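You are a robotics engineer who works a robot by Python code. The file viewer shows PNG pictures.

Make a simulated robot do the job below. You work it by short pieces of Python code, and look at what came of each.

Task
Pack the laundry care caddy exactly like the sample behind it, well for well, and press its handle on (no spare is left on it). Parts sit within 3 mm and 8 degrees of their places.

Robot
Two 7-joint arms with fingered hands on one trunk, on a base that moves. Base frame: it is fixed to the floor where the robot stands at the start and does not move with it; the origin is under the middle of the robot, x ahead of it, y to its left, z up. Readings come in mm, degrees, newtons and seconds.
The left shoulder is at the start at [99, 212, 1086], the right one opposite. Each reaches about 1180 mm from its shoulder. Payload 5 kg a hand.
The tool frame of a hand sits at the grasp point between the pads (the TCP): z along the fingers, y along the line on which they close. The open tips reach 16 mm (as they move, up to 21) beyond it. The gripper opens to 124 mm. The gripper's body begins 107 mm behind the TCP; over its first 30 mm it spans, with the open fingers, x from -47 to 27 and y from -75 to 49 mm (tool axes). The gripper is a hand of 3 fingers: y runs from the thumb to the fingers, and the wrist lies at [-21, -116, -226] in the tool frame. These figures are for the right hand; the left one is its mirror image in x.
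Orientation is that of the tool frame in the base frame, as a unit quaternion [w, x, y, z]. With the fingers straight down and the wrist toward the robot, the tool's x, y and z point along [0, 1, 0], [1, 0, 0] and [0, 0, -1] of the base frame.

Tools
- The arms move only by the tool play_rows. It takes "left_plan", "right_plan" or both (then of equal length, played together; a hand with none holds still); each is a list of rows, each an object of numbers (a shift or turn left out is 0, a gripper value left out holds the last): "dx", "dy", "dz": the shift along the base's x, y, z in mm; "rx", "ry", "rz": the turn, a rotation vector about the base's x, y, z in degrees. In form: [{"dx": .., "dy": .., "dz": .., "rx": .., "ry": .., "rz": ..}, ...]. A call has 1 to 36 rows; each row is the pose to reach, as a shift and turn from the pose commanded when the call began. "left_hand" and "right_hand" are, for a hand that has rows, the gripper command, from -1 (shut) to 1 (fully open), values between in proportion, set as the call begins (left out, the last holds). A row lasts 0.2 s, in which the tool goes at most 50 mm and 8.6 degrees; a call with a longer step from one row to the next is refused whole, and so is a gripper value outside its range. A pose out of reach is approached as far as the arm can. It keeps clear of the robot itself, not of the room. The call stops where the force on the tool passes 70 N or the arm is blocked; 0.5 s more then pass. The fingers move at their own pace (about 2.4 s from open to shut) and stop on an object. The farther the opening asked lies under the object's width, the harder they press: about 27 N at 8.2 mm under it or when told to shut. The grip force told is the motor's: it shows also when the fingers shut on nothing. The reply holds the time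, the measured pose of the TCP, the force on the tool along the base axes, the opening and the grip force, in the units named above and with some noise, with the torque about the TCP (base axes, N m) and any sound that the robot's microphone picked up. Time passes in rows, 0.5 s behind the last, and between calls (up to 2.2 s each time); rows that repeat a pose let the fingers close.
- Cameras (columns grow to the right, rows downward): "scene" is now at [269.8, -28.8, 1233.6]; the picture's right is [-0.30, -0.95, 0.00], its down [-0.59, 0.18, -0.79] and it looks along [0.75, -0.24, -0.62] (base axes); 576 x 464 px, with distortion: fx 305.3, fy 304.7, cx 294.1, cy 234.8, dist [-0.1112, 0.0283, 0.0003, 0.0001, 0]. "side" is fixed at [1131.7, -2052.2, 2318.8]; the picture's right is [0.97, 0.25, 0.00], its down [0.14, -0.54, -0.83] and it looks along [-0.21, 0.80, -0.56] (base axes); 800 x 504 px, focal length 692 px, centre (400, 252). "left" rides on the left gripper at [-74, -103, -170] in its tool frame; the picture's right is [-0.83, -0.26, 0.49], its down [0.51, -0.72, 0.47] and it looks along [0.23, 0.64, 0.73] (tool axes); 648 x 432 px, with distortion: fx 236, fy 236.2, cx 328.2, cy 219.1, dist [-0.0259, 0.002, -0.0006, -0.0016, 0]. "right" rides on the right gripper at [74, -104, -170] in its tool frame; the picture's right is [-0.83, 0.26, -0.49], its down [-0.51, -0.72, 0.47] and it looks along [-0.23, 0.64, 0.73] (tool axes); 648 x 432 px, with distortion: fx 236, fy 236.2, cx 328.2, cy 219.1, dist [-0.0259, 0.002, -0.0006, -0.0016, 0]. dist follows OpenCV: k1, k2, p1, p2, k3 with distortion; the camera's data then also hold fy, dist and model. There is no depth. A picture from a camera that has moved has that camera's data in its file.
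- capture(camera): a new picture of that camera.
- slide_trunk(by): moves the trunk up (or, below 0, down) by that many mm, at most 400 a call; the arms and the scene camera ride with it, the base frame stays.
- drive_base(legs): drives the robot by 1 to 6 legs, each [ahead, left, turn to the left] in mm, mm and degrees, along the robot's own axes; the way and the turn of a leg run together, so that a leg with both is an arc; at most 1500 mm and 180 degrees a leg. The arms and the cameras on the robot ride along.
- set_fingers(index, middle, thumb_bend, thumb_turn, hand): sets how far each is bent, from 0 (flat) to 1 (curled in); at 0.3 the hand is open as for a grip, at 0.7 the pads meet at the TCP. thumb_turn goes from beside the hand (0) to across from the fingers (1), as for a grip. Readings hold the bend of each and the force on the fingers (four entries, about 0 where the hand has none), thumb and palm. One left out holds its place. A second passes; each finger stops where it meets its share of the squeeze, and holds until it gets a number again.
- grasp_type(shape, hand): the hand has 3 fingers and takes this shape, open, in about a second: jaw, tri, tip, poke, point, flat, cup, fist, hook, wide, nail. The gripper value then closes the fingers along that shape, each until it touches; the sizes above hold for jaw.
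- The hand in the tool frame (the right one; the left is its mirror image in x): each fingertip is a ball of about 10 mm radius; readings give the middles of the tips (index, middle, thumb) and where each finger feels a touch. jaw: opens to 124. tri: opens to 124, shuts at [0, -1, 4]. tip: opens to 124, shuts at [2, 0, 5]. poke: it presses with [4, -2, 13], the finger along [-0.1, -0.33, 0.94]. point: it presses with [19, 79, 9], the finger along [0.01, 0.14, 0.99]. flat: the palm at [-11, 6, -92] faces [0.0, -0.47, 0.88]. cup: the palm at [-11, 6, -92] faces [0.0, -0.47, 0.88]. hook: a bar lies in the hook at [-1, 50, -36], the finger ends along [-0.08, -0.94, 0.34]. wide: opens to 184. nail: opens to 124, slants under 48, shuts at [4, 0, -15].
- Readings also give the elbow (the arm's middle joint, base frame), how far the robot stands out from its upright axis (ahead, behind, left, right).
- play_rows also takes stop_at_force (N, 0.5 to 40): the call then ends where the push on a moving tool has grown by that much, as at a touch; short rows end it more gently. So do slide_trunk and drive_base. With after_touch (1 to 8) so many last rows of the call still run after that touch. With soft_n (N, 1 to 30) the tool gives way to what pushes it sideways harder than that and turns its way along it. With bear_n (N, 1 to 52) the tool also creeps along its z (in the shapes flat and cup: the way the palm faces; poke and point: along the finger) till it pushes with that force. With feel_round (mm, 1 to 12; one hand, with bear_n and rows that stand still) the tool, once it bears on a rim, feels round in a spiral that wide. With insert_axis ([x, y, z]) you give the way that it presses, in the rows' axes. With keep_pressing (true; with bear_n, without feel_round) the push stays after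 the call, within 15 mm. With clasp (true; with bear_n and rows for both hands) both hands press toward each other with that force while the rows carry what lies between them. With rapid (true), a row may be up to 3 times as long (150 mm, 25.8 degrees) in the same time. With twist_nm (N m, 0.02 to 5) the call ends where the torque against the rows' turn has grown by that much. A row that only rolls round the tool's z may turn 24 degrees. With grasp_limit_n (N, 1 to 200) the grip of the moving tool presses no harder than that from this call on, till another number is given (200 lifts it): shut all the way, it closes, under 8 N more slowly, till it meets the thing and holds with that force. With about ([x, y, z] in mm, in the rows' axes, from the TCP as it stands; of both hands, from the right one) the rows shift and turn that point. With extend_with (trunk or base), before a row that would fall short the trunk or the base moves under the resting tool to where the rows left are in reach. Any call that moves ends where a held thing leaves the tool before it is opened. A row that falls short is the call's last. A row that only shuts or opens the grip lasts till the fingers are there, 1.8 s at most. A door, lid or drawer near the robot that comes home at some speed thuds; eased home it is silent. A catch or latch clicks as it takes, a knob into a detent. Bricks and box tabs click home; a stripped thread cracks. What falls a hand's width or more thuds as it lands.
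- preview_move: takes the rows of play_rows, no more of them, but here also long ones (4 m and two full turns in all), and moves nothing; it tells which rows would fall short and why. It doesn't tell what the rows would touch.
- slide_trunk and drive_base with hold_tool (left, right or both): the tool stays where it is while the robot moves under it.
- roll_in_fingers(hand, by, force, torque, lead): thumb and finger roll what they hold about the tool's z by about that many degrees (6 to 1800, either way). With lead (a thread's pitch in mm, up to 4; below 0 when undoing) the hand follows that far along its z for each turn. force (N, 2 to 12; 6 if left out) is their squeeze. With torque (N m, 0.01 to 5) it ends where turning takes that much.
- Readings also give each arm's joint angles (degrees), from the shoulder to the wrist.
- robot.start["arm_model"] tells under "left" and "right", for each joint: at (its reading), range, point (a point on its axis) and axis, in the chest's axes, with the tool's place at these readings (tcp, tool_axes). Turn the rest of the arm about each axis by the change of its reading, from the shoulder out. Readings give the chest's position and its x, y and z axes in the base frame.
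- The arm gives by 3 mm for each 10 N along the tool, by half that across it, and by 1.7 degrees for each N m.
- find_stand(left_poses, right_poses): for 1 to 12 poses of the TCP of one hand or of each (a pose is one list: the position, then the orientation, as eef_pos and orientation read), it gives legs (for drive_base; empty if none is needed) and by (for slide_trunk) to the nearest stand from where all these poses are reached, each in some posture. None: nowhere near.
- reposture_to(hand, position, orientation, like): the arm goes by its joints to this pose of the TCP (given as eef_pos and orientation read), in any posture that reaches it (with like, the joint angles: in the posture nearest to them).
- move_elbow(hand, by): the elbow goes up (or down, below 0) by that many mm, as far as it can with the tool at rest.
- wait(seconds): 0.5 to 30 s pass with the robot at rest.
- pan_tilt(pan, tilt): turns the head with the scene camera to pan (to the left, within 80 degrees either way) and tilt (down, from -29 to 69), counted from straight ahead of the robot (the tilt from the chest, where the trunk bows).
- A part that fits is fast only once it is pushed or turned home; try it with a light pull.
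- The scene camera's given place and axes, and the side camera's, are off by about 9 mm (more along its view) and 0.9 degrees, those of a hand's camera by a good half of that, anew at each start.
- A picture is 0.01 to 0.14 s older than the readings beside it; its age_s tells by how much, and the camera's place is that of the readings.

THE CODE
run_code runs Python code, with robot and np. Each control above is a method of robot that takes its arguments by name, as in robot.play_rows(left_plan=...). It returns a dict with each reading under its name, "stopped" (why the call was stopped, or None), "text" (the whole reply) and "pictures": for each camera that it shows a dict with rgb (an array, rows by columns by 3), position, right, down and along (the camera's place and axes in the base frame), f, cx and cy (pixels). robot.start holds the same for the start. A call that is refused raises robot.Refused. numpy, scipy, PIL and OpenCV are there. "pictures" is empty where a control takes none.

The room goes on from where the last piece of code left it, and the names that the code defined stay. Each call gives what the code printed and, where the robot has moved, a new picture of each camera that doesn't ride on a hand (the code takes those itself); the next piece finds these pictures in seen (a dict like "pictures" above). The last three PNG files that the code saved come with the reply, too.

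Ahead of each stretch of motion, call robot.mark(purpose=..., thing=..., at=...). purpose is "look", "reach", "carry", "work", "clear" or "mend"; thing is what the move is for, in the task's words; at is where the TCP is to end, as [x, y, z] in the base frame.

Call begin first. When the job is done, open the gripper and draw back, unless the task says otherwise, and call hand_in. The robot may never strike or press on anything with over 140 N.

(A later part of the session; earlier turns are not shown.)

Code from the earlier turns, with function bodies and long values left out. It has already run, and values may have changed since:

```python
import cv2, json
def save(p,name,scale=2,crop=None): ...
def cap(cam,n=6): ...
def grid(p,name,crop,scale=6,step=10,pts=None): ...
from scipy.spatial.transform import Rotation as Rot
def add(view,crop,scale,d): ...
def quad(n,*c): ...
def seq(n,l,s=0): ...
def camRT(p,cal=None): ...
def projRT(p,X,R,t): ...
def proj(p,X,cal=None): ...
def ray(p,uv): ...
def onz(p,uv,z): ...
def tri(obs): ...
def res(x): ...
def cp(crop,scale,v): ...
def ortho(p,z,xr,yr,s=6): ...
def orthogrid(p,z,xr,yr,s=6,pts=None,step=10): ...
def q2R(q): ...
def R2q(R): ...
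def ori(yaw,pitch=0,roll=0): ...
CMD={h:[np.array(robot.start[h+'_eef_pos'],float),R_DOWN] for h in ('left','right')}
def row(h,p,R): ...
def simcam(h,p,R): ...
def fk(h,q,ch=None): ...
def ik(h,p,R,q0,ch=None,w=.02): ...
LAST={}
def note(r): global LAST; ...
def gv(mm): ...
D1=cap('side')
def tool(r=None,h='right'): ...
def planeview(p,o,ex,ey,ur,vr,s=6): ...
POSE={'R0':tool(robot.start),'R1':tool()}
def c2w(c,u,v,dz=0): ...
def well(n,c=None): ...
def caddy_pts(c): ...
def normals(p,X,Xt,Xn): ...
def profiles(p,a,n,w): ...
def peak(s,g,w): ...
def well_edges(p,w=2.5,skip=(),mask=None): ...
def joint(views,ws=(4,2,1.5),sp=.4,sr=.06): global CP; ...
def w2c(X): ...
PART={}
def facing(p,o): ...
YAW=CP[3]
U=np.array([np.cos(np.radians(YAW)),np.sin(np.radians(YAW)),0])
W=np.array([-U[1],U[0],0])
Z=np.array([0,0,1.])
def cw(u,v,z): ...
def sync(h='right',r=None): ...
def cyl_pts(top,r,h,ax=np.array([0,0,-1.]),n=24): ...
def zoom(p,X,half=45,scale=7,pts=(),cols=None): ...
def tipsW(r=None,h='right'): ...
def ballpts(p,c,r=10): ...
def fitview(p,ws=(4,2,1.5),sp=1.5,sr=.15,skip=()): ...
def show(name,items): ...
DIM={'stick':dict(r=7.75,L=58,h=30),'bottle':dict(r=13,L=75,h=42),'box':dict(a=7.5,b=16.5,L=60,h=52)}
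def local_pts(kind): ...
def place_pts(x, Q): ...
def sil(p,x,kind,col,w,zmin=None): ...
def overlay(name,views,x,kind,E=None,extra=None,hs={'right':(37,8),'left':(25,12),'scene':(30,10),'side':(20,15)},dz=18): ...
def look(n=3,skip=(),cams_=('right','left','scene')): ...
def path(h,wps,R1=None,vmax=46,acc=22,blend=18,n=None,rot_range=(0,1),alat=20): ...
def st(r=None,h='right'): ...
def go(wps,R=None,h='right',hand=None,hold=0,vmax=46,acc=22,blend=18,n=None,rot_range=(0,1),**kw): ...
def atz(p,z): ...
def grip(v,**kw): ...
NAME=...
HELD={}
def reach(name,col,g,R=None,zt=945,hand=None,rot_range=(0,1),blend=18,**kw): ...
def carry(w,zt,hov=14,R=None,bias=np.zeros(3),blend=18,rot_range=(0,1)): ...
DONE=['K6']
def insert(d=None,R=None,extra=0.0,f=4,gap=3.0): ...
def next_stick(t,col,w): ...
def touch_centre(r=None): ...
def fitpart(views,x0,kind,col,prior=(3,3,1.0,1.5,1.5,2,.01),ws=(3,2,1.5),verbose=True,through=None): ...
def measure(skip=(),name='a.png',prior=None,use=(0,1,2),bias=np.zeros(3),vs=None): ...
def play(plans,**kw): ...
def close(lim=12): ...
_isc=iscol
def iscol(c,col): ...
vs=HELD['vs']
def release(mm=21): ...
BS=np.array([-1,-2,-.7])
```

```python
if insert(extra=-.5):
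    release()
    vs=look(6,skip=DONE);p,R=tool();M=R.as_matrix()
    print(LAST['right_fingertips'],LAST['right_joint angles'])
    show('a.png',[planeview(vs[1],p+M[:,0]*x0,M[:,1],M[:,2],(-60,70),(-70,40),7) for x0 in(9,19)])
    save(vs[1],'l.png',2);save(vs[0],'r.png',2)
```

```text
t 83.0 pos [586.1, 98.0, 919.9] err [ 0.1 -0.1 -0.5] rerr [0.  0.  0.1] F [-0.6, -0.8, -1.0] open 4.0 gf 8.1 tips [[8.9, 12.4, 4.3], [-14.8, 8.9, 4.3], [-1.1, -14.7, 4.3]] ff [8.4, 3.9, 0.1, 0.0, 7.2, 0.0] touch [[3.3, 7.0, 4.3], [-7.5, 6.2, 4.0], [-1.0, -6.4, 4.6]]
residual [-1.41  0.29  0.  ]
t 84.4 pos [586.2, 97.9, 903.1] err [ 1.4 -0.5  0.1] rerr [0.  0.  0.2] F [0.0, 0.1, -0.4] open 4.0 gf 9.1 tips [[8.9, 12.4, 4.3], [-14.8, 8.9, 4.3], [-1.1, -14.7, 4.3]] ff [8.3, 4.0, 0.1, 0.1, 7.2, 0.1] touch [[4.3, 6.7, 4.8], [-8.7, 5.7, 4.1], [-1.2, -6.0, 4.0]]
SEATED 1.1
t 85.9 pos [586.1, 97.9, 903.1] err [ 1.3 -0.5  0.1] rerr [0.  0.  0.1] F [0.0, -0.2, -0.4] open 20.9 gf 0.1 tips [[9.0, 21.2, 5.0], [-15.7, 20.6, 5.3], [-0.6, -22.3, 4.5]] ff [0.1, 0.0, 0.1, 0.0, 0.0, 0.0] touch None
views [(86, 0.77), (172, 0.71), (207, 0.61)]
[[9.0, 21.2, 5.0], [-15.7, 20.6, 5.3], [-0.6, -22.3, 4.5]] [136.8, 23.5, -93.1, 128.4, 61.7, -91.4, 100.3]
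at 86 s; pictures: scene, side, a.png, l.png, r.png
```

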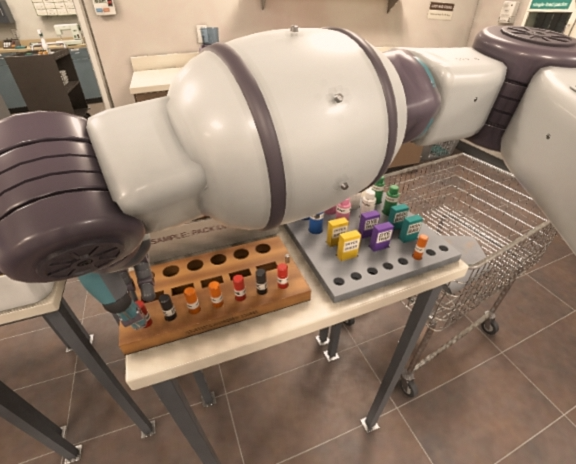

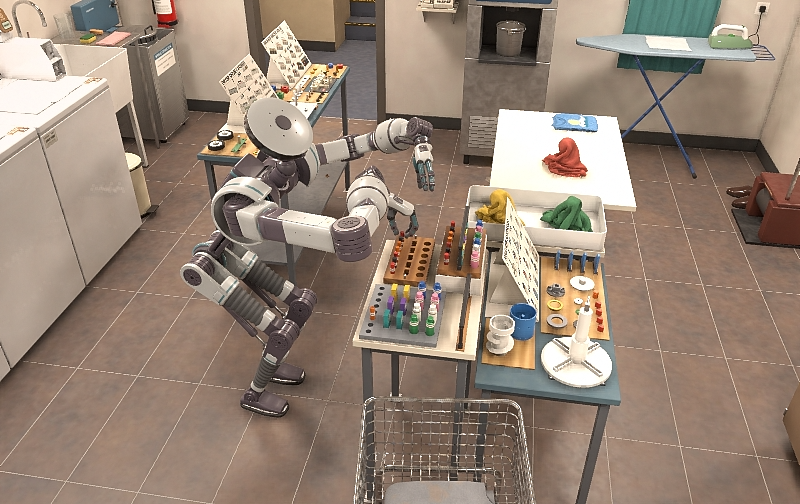

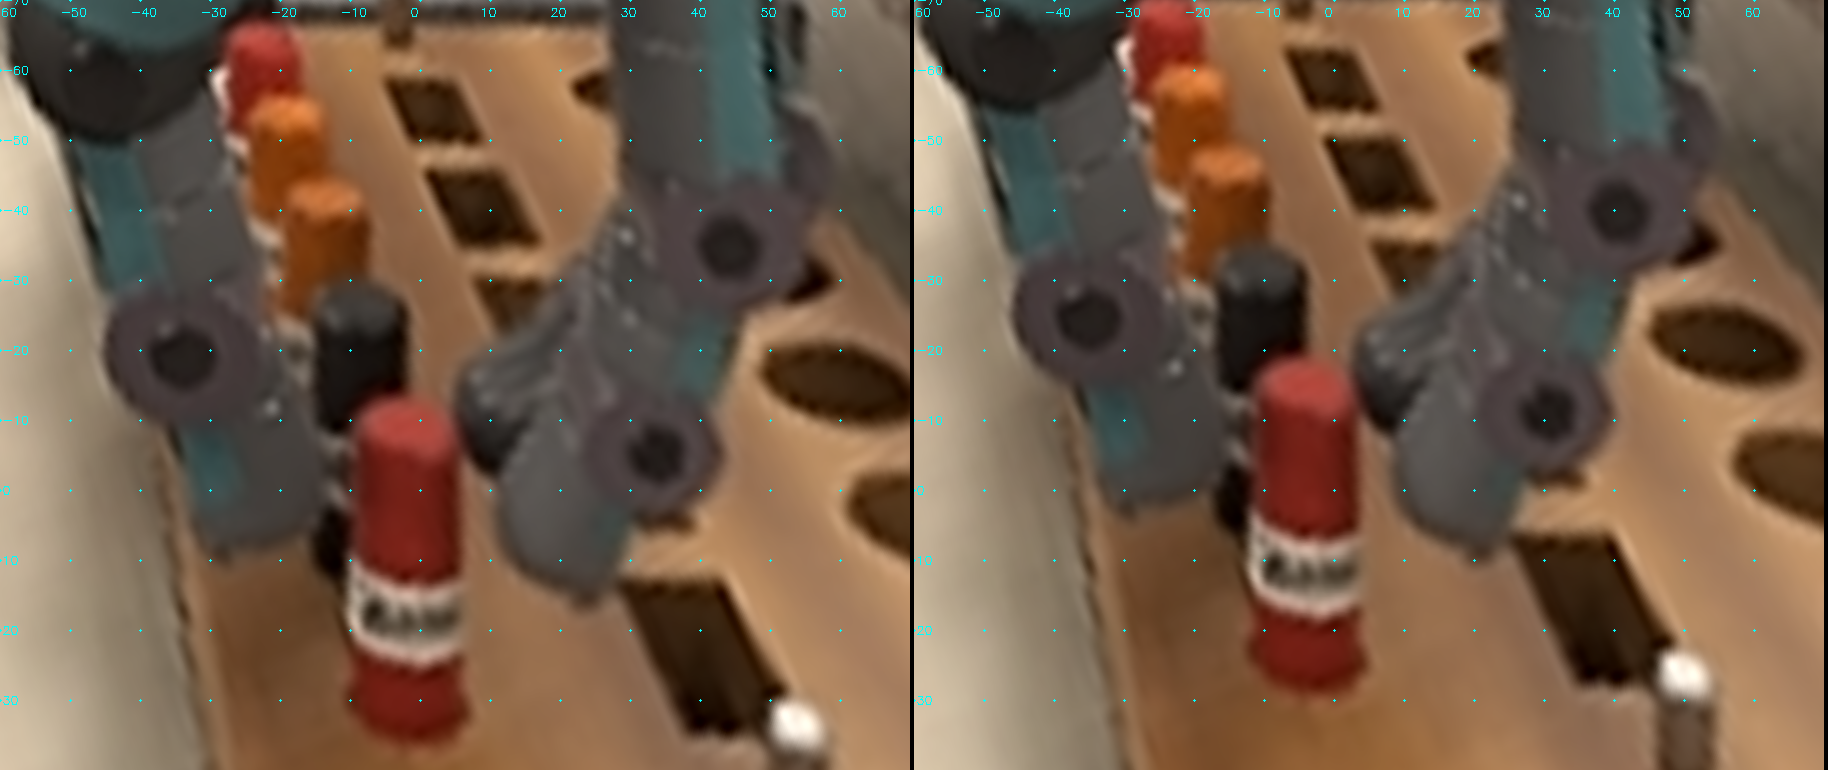

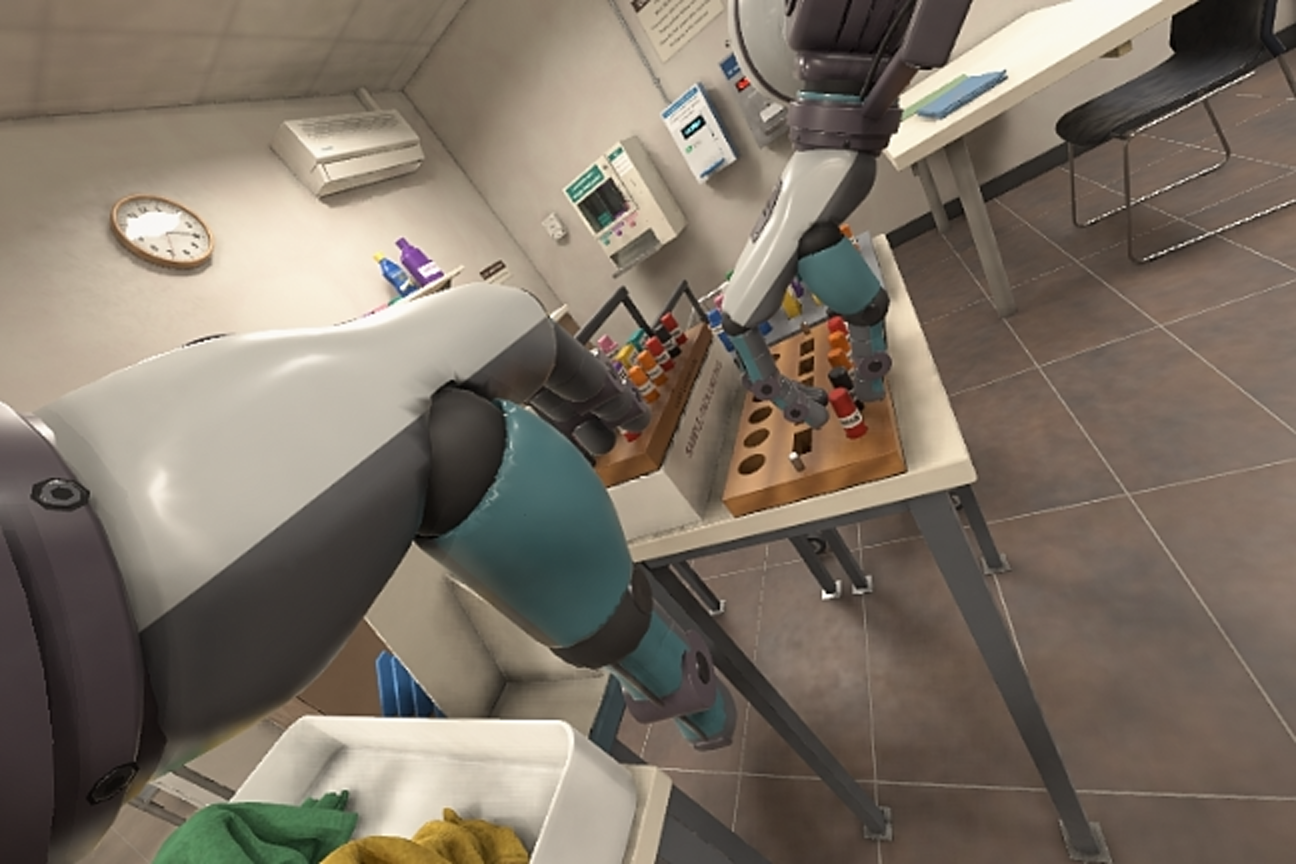

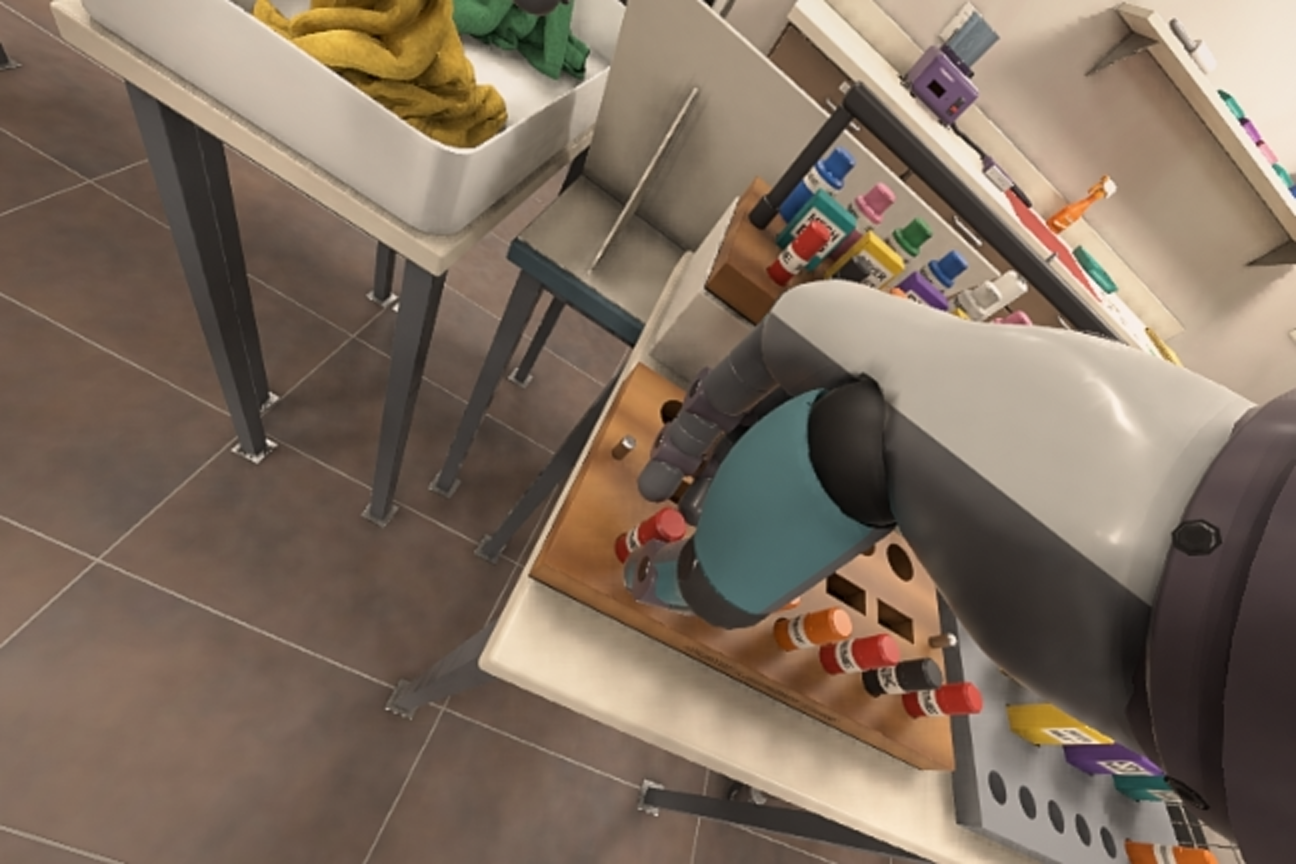

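```python
D2=cap('side',8);D2['adj']=np.zeros(6)
p1,R1_=POSE['R1'];M1=R1_.as_matrix()
show('a.png',[planeview(D2,p-M[:,0]*26,M[:,1],M[:,2],(-60,75),(-70,40),6),planeview(D1,p1-M1[:,0]*26,M1[:,1],M1[:,2],(-60,75),(-70,40),6)])
grid(vs[2],'b.png',(80,200,190,340),8,pts=proj(vs[2],tipsW()))
for pos,yaw in [((700,-380,903),95),((636,88,903),95),((655,-100,903),95)]:
    print(robot.preview_move(right_plan=[row('right',pos,ori(yaw))])['text'])
```

```text
every row is in reach
right fingertips at the last pose, as now bent (base frame): [[689.0, -360.0, 898.0], [714.0, -359.0, 898.0], [702.0, -402.0, 899.0]]
every row is in reach
right fingertips at the last pose, as now bent (base frame): [[625.0, 108.0, 898.0], [650.0, 109.0, 898.0], [638.0, 66.0, 899.0]]
every row is in reach
right fingertips at the last pose, as now bent (base frame): [[644.0, -80.0, 898.0], [669.0, -79.0, 898.0], [657.0, -122.0, 899.0]]
at 86 s; pictures: scene, side, a.png, b.png
```

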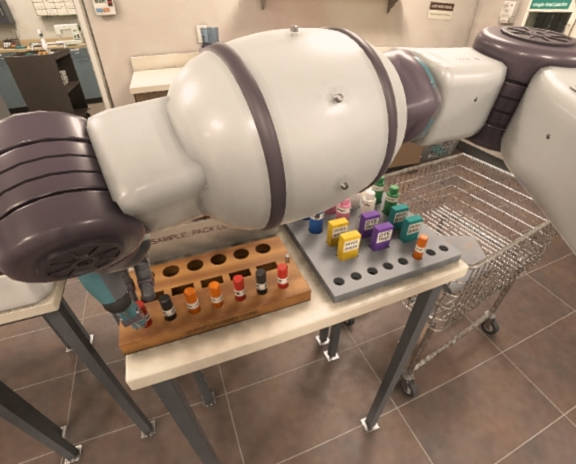

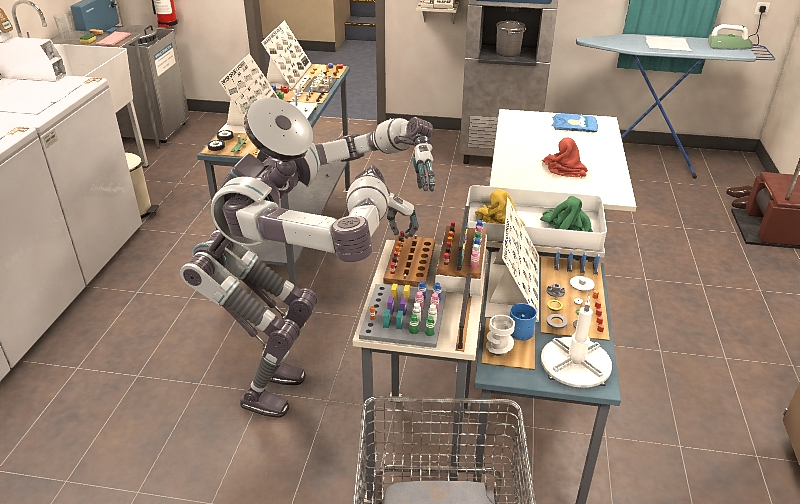

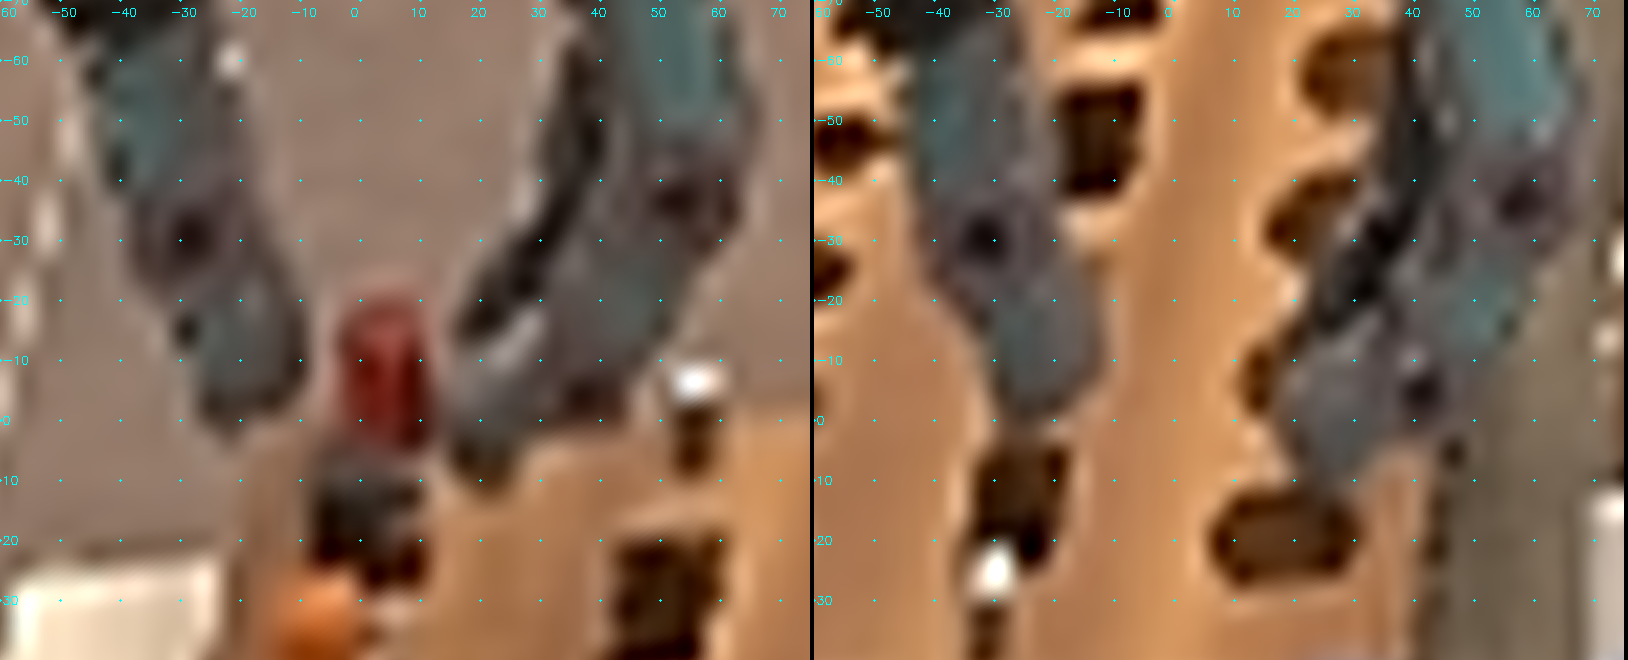

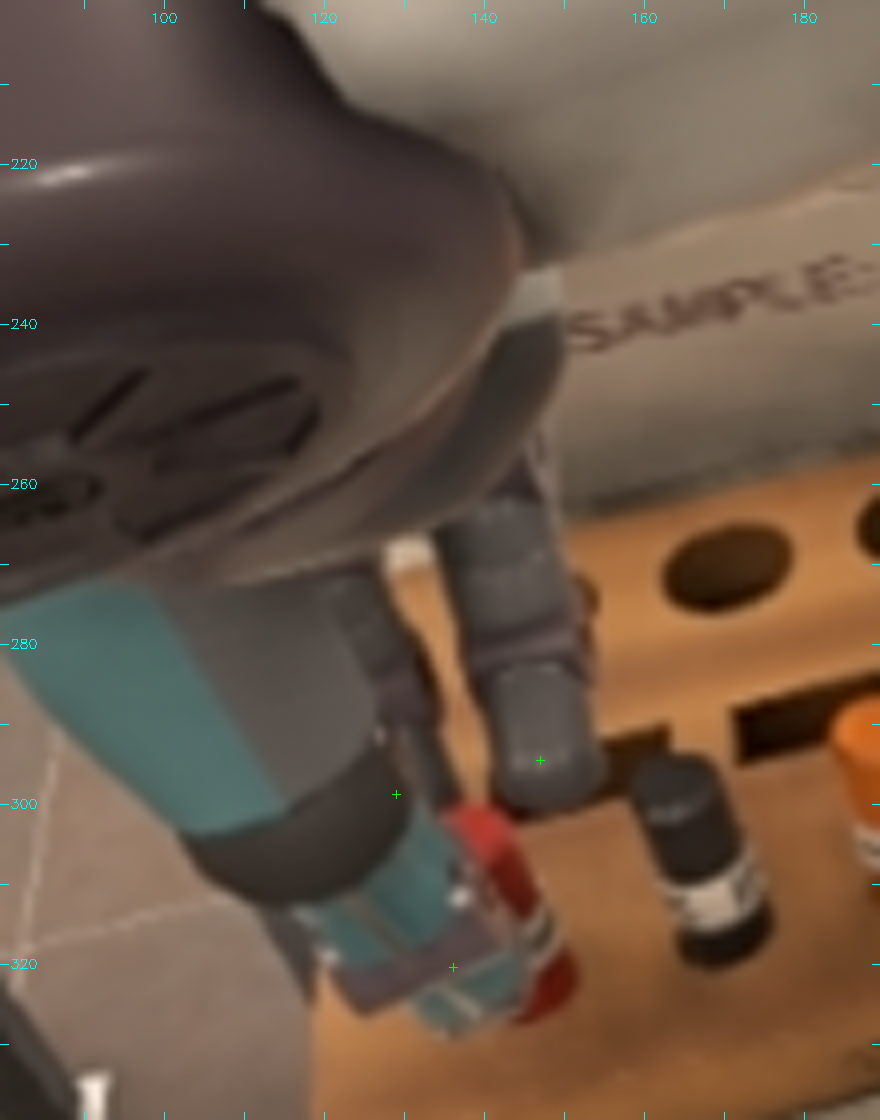

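```python
DIM['box'].update(a=7.5,b=16.6,L=58.8,h=50);DIM['bottle'].update(r=13,L=75,h=42)
for k,(u,v) in {'yelF':(-17.1,-240.4),'yelB':(24.7,-240.4),'purF':(-17.1,-310.4),'purB':(24.7,-310.4),'teaF':(-17.1,-380.4),'teaB':(24.7,-380.4)}.items():
    PART[k]['top']=cw(u,v,905.0);PART[k]['yaw']=4.5
for c,v in zip(('blue','pink','white','green'),(-220.3,-280.0,-339.6,-399.4)):
    PART[c+'F']['top']=cw(74.3,v,921.2);PART[c+'B']['top']=cw(125.8,v,921.2)
def outline(k):
    P_=PART[k];t=P_['top']
    if P_['kind']=='box':
        Q=local_pts('box')[:4];Q=np.vstack([Q[i]*(1-s)+Q[(i+1)%4]*s for i in range(4) for s in np.linspace(0,1,8)])
        return t+Rot.from_euler('z',P_['yaw'],degrees=True).apply(Q)
    return cyl_pts(t,9 if P_['kind']=='bottle' else 7.6,0)
def hovercheck(keys,name='a.png'):
    vs=look(skip=DONE);tp=tipsW()
    show(name,[zoom(q,tp.mean(0)-Z*10,h,s,[np.vstack([outline(k) for k in keys]),np.vstack([ballpts(q,c) for c in tp])]) for q,(h,s) in zip(vs,[(60,5),(25,12),(30,10)])]);return vs
g=PART['yelB']['top']-.2*U+3.5*W-1.5*Z
reach('yelB','yel',g+22*Z,zt=950,hand=gv(19.5),blend=14)
vs=hovercheck(['yelB','yelF','blueF','pinkF'])
p,R=tool();show('b.png',[planeview(vs[1],PART['yelB']['top']+W*16,U,-Z,(-65,75),(-60,50),7)])
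```

```text
t 88.8 pos [690.9, -240.1, 923.9] err [ 0.9 -0.7 -1.6] rerr [0.  0.  0.2] F [0.4, 0.3, 0.6] open 19.4 gf 0.1 tips [[9.4, 20.0, 5.0], [-15.7, 18.4, 4.0], [0.2, -21.0, 4.0]] ff [0.0, 0.1, 0.0, 0.0, 0.0, 0.0] touch None
views [(187, 0.44), (253, 0.51), (231, 0.47)]
at 89 s; pictures: scene, side, a.png, b.png
```

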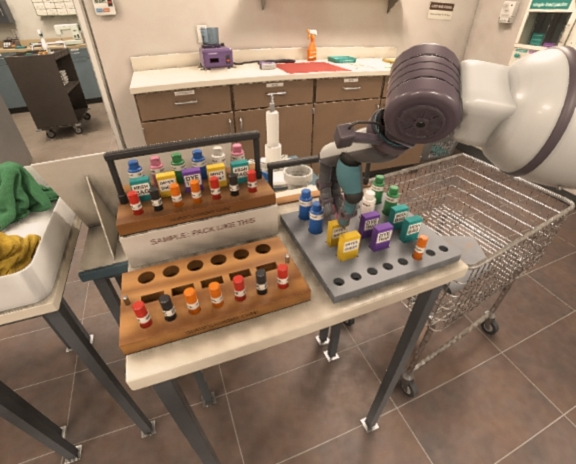

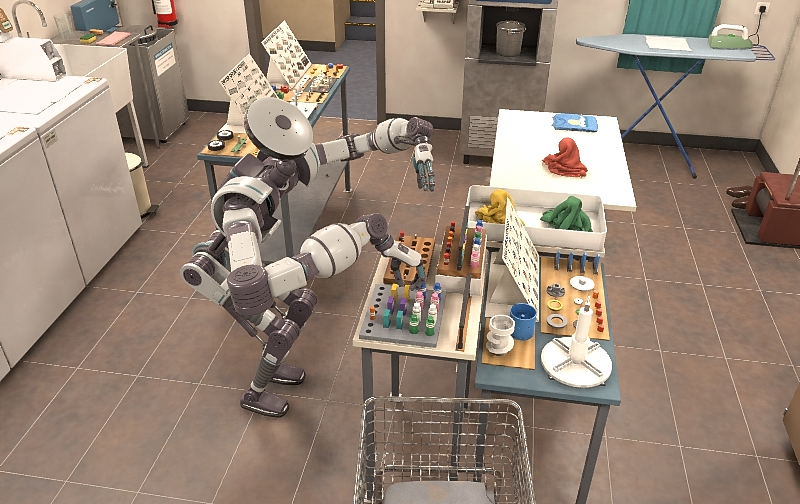

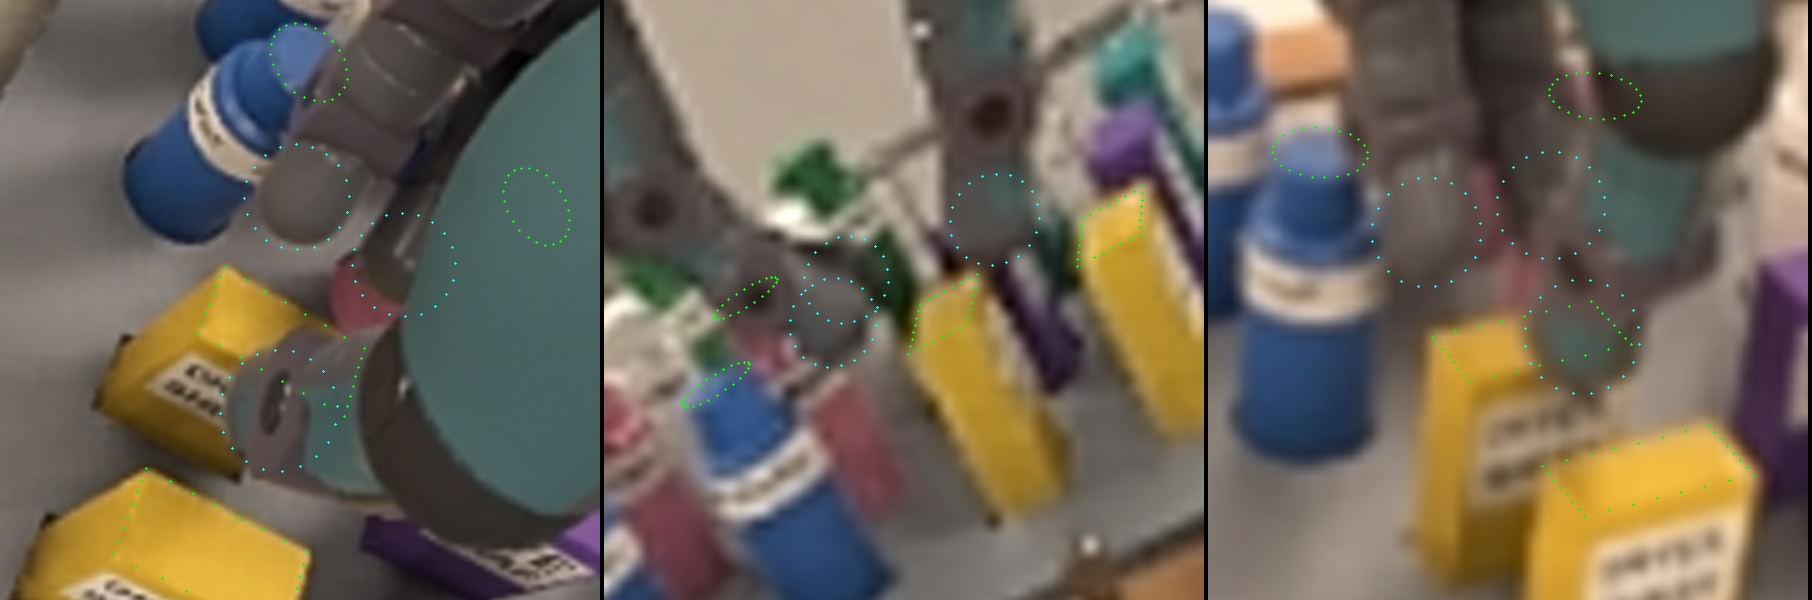

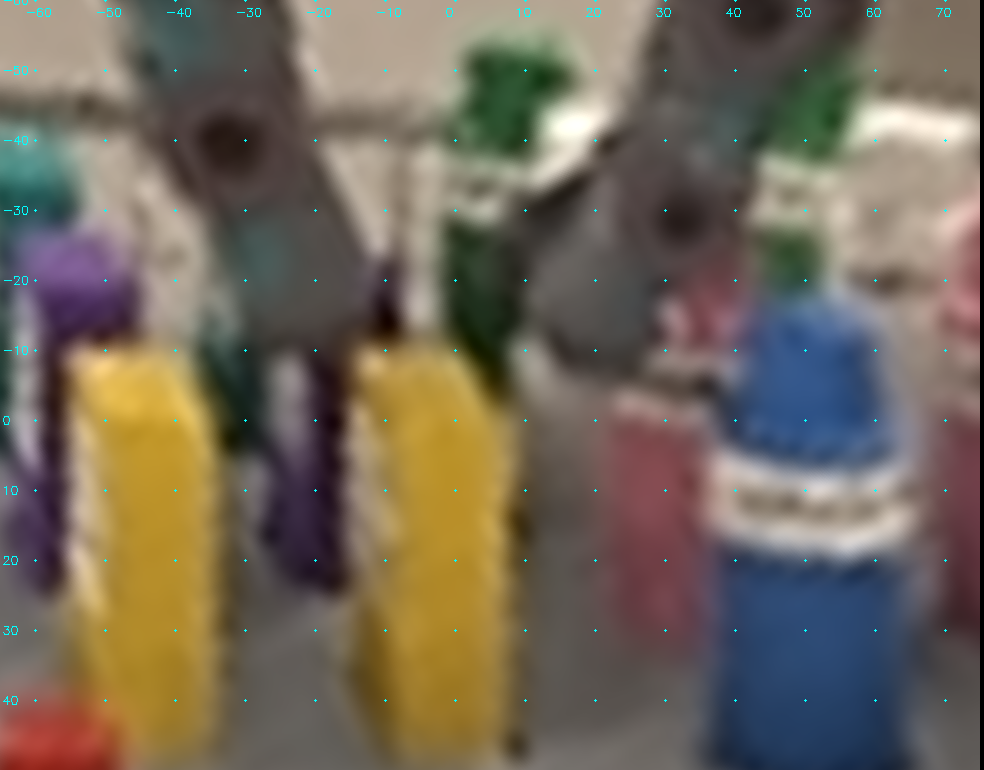

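```python
def descend(g,f=3,k=.8):
    e=g-tool()[0];c=CMD['right'][0];t=c+np.r_[e[:2]*k,e[2]]
    r=go([atz(t,c[2]-2),t],acc=5,vmax=5,blend=1,stop_at_force=f)
    if r['stopped']: CMD['right'][0][2]=r['right_eef_pos'][2];raise RuntimeError('touched early')
descend(g+.3*U)
close()
BB=np.array([0,-1,-.7])
carry('X3',977,bias=BB,blend=14)
measure(bias=BB)
```

```text
t 90.4 pos [689.9, -238.6, 905.0] err [ 0.4  0.2 -0.1] rerr [0.  0.  0.1] F [-0.1, 0.1, 0.2] open 19.4 gf 0.1 tips [[9.4, 20.0, 5.0], [-15.7, 18.4, 4.0], [0.2, -21.0, 4.0]] ff [0.2, 0.0, 0.0, 0.0, 0.0, 0.0] touch None
t 91.5 pos [690.0, -238.6, 905.1] err [0.5 0.2 0. ] rerr [0.  0.  0.1] F [-0.3, -0.6, -1.0] open 11.6 gf 12.5 tips [[8.1, 16.7, 5.1], [-15.9, 16.0, 3.9], [0.4, -16.2, 2.5]] ff [7.6, 3.4, 0.0, 0.0, 11.0, 0.0] touch [[7.9, 9.1, 4.9], [-16.1, 7.7, 4.0], [0.1, -7.7, 3.9]]
part in tool [-4.28  0.11 58.9 ]
t 94.1 pos [648.4, -48.6, 935.7] err [-0.7 -0.6 -0.3] rerr [0.  0.  0.2] F [0.1, -0.4, 0.1] open 10.8 gf 11.7 tips [[8.8, 15.3, 5.1], [-15.9, 16.0, 3.9], [0.4, -16.2, 2.5]] ff [8.0, 3.6, 0.0, 0.0, 11.5, 0.0] touch [[9.0, 8.7, 5.3], [-16.4, 8.0, 4.1], [0.0, -7.9, 4.0]]
views [(179, 0.39), (215, 0.53), (189, 0.56)]
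fit [647.01 -53.39 877.38  -0.9    3.12   5.35   1.  ] n [67, 38, 35] rms 0.82
to well u,v,z [  1.64   0.89 -13.59] foot in tool [-4.64 -1.83 58.32] expected [-4.28  0.11 58.9 ]
at 94 s; pictures: scene, side, a.png
```

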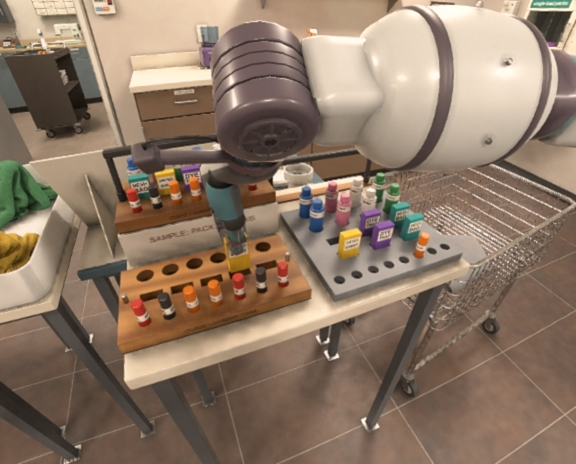

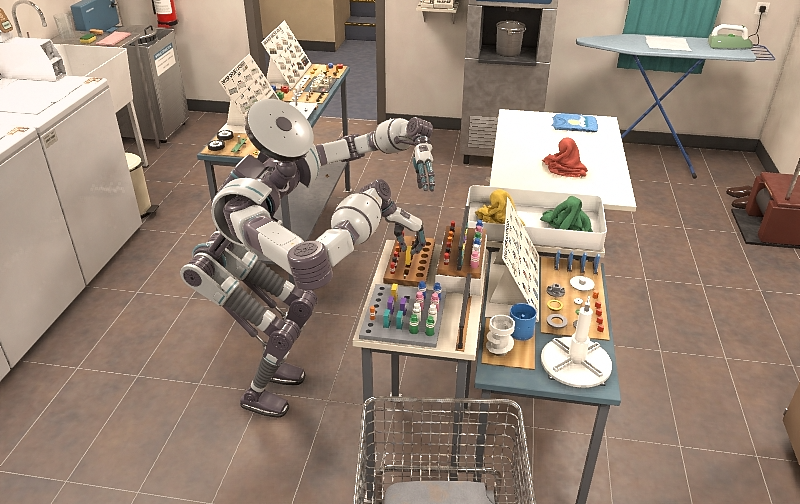

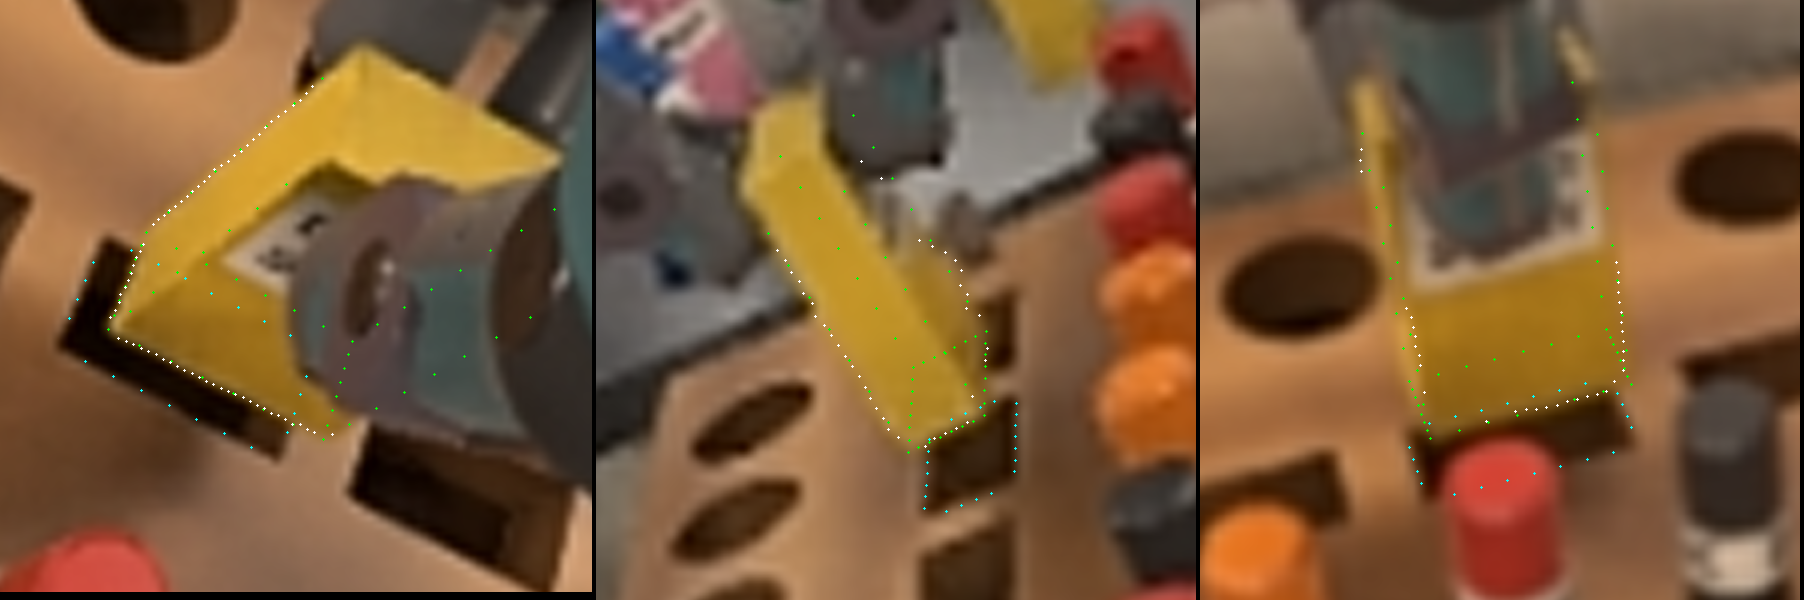

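```python
if insert(extra=-.3):
    release(22)
    reach('yelF','yel',PART['yelF']['top']+3.0*W-2*Z,zt=945,blend=14)
    close()
    BB=np.array([-.3,-1.6,-.6])
    carry('X1',977,bias=BB,blend=14)
    measure(bias=BB)
```

```text
t 95.0 pos [649.7, -47.1, 925.1] err [-0.9 -0.1 -0.3] rerr [0.  0.  0.2] F [0.2, -0.8, 0.1] open 10.8 gf 11.9 tips [[8.8, 15.3, 5.1], [-15.9, 16.0, 3.9], [0.4, -16.2, 2.5]] ff [8.0, 3.6, 0.0, 0.1, 11.6, 0.0] touch [[9.4, 8.5, 5.5], [-16.0, 8.0, 4.5], [0.0, -8.0, 3.9]]
residual [ 0.26 -0.47  0.  ]
t 96.4 pos [651.0, -47.5, 906.7] err [ 0.2 -0.1  1. ] rerr [0.  0.  0.1] F [-0.4, -0.2, 0.9] open 10.8 gf 12.4 tips [[8.8, 15.3, 5.1], [-15.9, 16.0, 3.9], [0.4, -16.2, 2.5]] ff [7.8, 3.4, 0.0, 0.0, 12.1, 0.0] touch [[9.5, 8.1, 4.9], [-16.3, 7.4, 4.2], [-0.1, -8.5, 4.1]]
SEATED 1.6
t 97.9 pos [651.3, -47.5, 906.7] err [ 0.5 -0.1  1. ] rerr [0.  0.  0.1] F [0.3, 0.1, 0.0] open 21.4 gf 0.2 tips [[9.3, 21.1, 5.1], [-16.6, 19.8, 5.4], [0.0, -21.9, 4.1]] ff [0.0, 0.1, 0.0, 0.0, 0.0, 0.0] touch None
t 100.3 pos [650.8, -243.5, 902.6] err [ 2.2  0.1 -0.4] rerr [0.  0.  0.2] F [-0.6, 0.2, 0.0] open 21.7 gf 0.0 tips [[9.3, 21.1, 5.1], [-16.3, 20.8, 4.9], [0.0, -21.9, 4.1]] ff [0.0, 0.1, 0.1, 0.0, 0.0, 0.0] touch None
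t 101.5 pos [650.7, -243.4, 902.6] err [ 2.1  0.2 -0.4] rerr [0.  0.  0.1] F [0.7, 0.8, -0.2] open 12.8 gf 12.1 tips [[7.9, 14.4, 4.8], [-15.3, 15.6, 4.8], [-0.2, -16.5, 4.0]] ff [7.4, 2.8, 0.0, 0.1, 10.3, 0.0] touch [[7.8, 6.6, 4.4], [-16.4, 7.9, 4.0], [0.3, -8.3, 3.6]]
part in tool [-3.01 -2.12 56.4 ]
t 104.6 pos [644.2, 44.0, 934.2] err [ 0.6 -0.7  0.6] rerr [0.  0.  0.2] F [0.0, -1.1, -0.1] open 12.4 gf 11.6 tips [[8.7, 13.8, 4.7], [-16.3, 15.6, 3.6], [1.3, -16.9, 2.8]] ff [7.8, 3.1, 0.1, 0.0, 10.9, 0.1] touch [[9.4, 7.2, 5.4], [-16.5, 8.3, 4.7], [0.6, -8.2, 4.3]]
views [(117, 0.38), (139, 0.7), (148, 0.55)]
fit [641.56  39.24 877.74  -1.54   3.2    5.72   1.  ] n [63, 45, 47] rms 0.68
to well u,v,z [ -1.22   1.98 -13.95] foot in tool [-4.5  -3.07 56.46] expected [-3.01 -2.12 56.4 ]
at 105 s; pictures: scene, side, a.png
```

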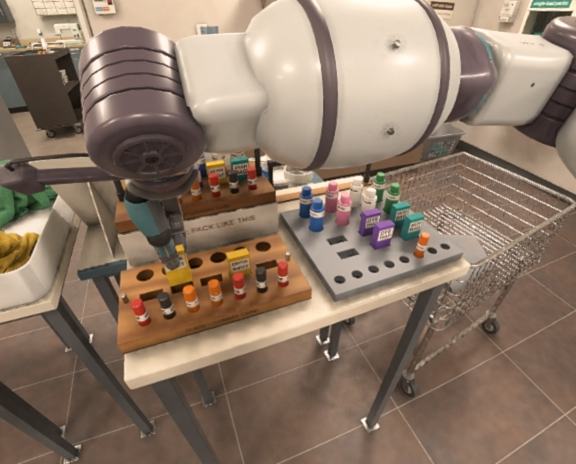

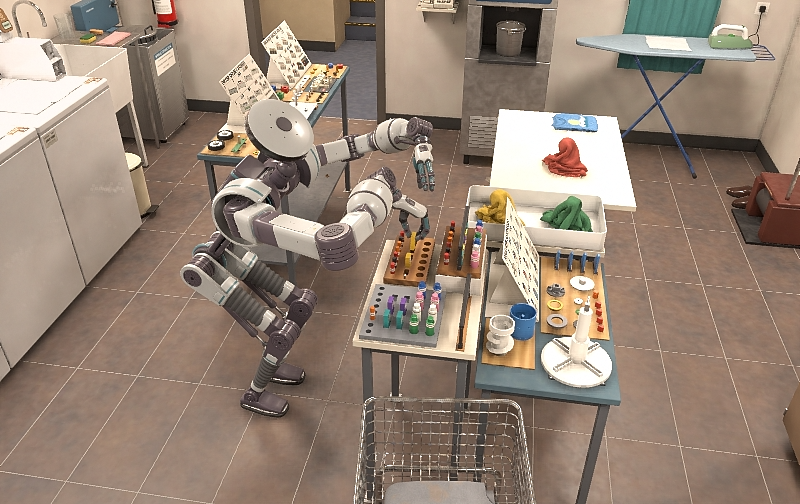

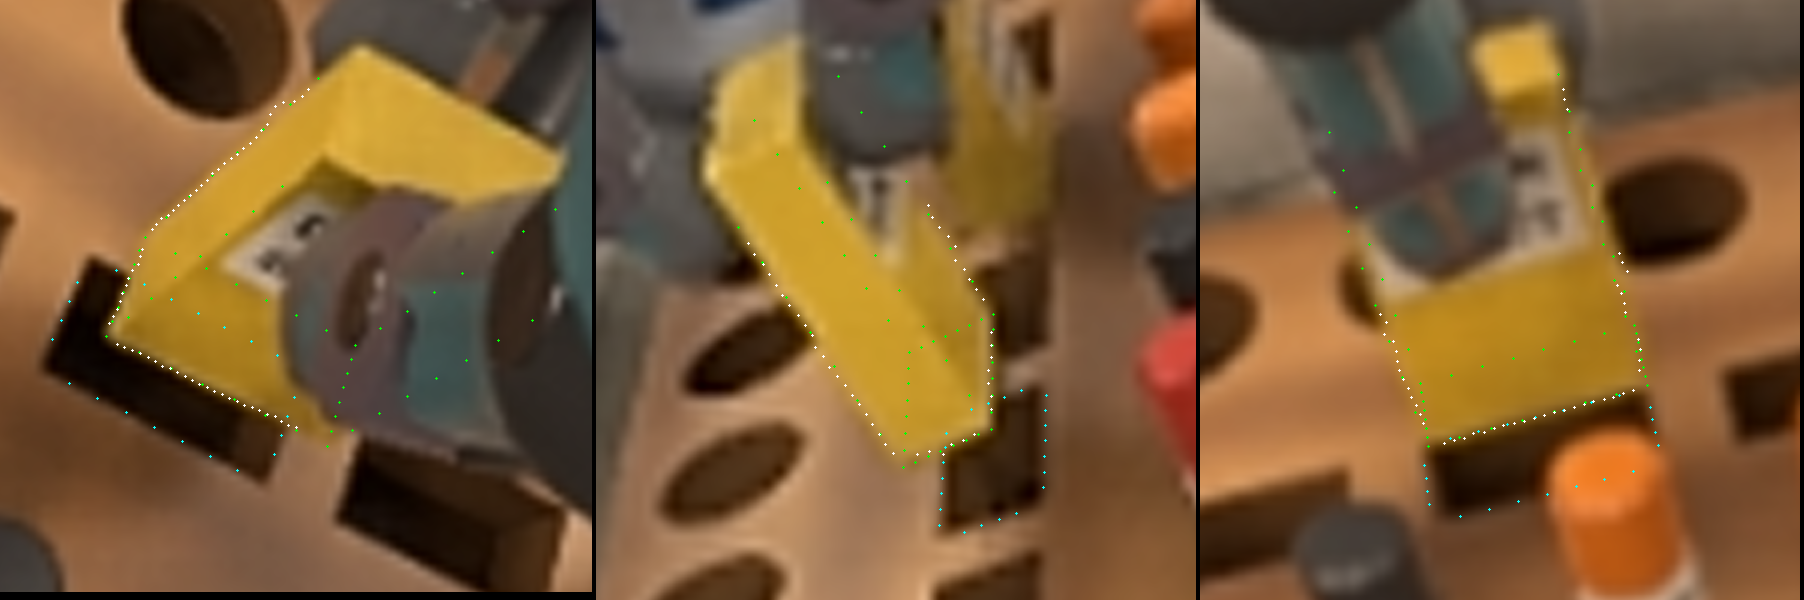

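```python
RB=ori(YAW-15)
def next_bottle(t,col,w,zt0=962,R=RB,mm=23):
    g=PART[t]['top']-R.apply([-2.4,2.8,0])-.8*Z
    reach(t,col,g,R,zt=zt0,hand=gv(mm),blend=16,rot_range=(.15,.8))
    close()
if insert(extra=.7):
    release(23)
    next_bottle('whiteF','white','B4')
    vs=hovercheck(['whiteF','whiteB','purB','teaB'])
```

```text
t 105.4 pos [641.6, 46.7, 922.7] err [-0.6  0.1  0.1] rerr [0.  0.  0.1] F [-0.6, -0.2, 0.4] open 12.4 gf 12.5 tips [[8.7, 13.8, 4.7], [-16.3, 15.6, 3.6], [1.3, -16.9, 2.8]] ff [7.9, 3.2, 0.0, 0.0, 10.9, 0.0] touch [[9.5, 7.0, 5.8], [-16.6, 7.8, 4.2], [1.3, -8.9, 4.2]]
residual [ 1.21 -0.83  0.  ]
STOPPED: stopped in row 6 (right hand): the force on the tool changed by as much as was asked; the commanded pose now lies on the row's line, as far along as the tool got
t 107.3 pos [642.6, 45.7, 903.5] err [-0.5 -0.2  1.7] rerr [0.1 0.1 0.1] F [-1.3, -0.7, 1.4] open 10.7 gf 12.0 tips [[8.7, 13.8, 4.7], [-16.3, 15.6, 3.6], [0.7, -16.4, 4.5]] ff [7.3, 2.9, 0.0, 0.0, 11.9, 0.0] touch [[9.5, 7.5, 3.8], [-15.9, 7.4, 4.0], [0.2, -8.9, 3.9]]
SEATED 0.9
t 108.5 pos [643.7, 46.3, 903.8] err [0.6 0.4 0. ] rerr [0.  0.  0.1] F [0.0, -0.2, -0.5] open 21.8 gf 0.0 tips [[9.3, 21.7, 4.6], [-16.1, 21.0, 3.3], [0.0, -23.1, 3.5]] ff [0.0, 0.0, 0.1, 0.0, 0.0, 0.0] touch None
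t 112.0 pos [746.6, -334.1, 919.2] err [ 0.2  0.3 -1.2] rerr [-0.  -0.2 -0.1] F [1.5, 0.2, 0.4] open 21.8 gf 0.0 tips [[9.3, 21.7, 4.6], [-16.1, 21.0, 3.3], [0.1, -22.5, 3.5]] ff [0.0, 0.0, 0.1, 0.0, 0.0, 0.1] touch None
t 113.3 pos [746.6, -334.6, 918.8] err [ 0.2 -0.2 -1.6] rerr [-0.1 -0.2 -0.1] F [1.0, 0.3, 1.6] open 11.2 gf 8.0 tips [[7.7, 12.7, 5.0], [-16.2, 15.7, 4.8], [0.0, -15.7, 2.5]] ff [4.8, 5.2, 0.1, 0.0, 7.3, 0.0] touch [[3.2, 9.1, 4.8], [-10.4, 13.5, 16.0], [-2.3, -8.3, 4.3]]
part in tool [-2.11  2.29 72.61]
views [(3, 0.31), (184, 0.61), (158, 0.66)]
at 113 s; pictures: scene, side, a.png
```

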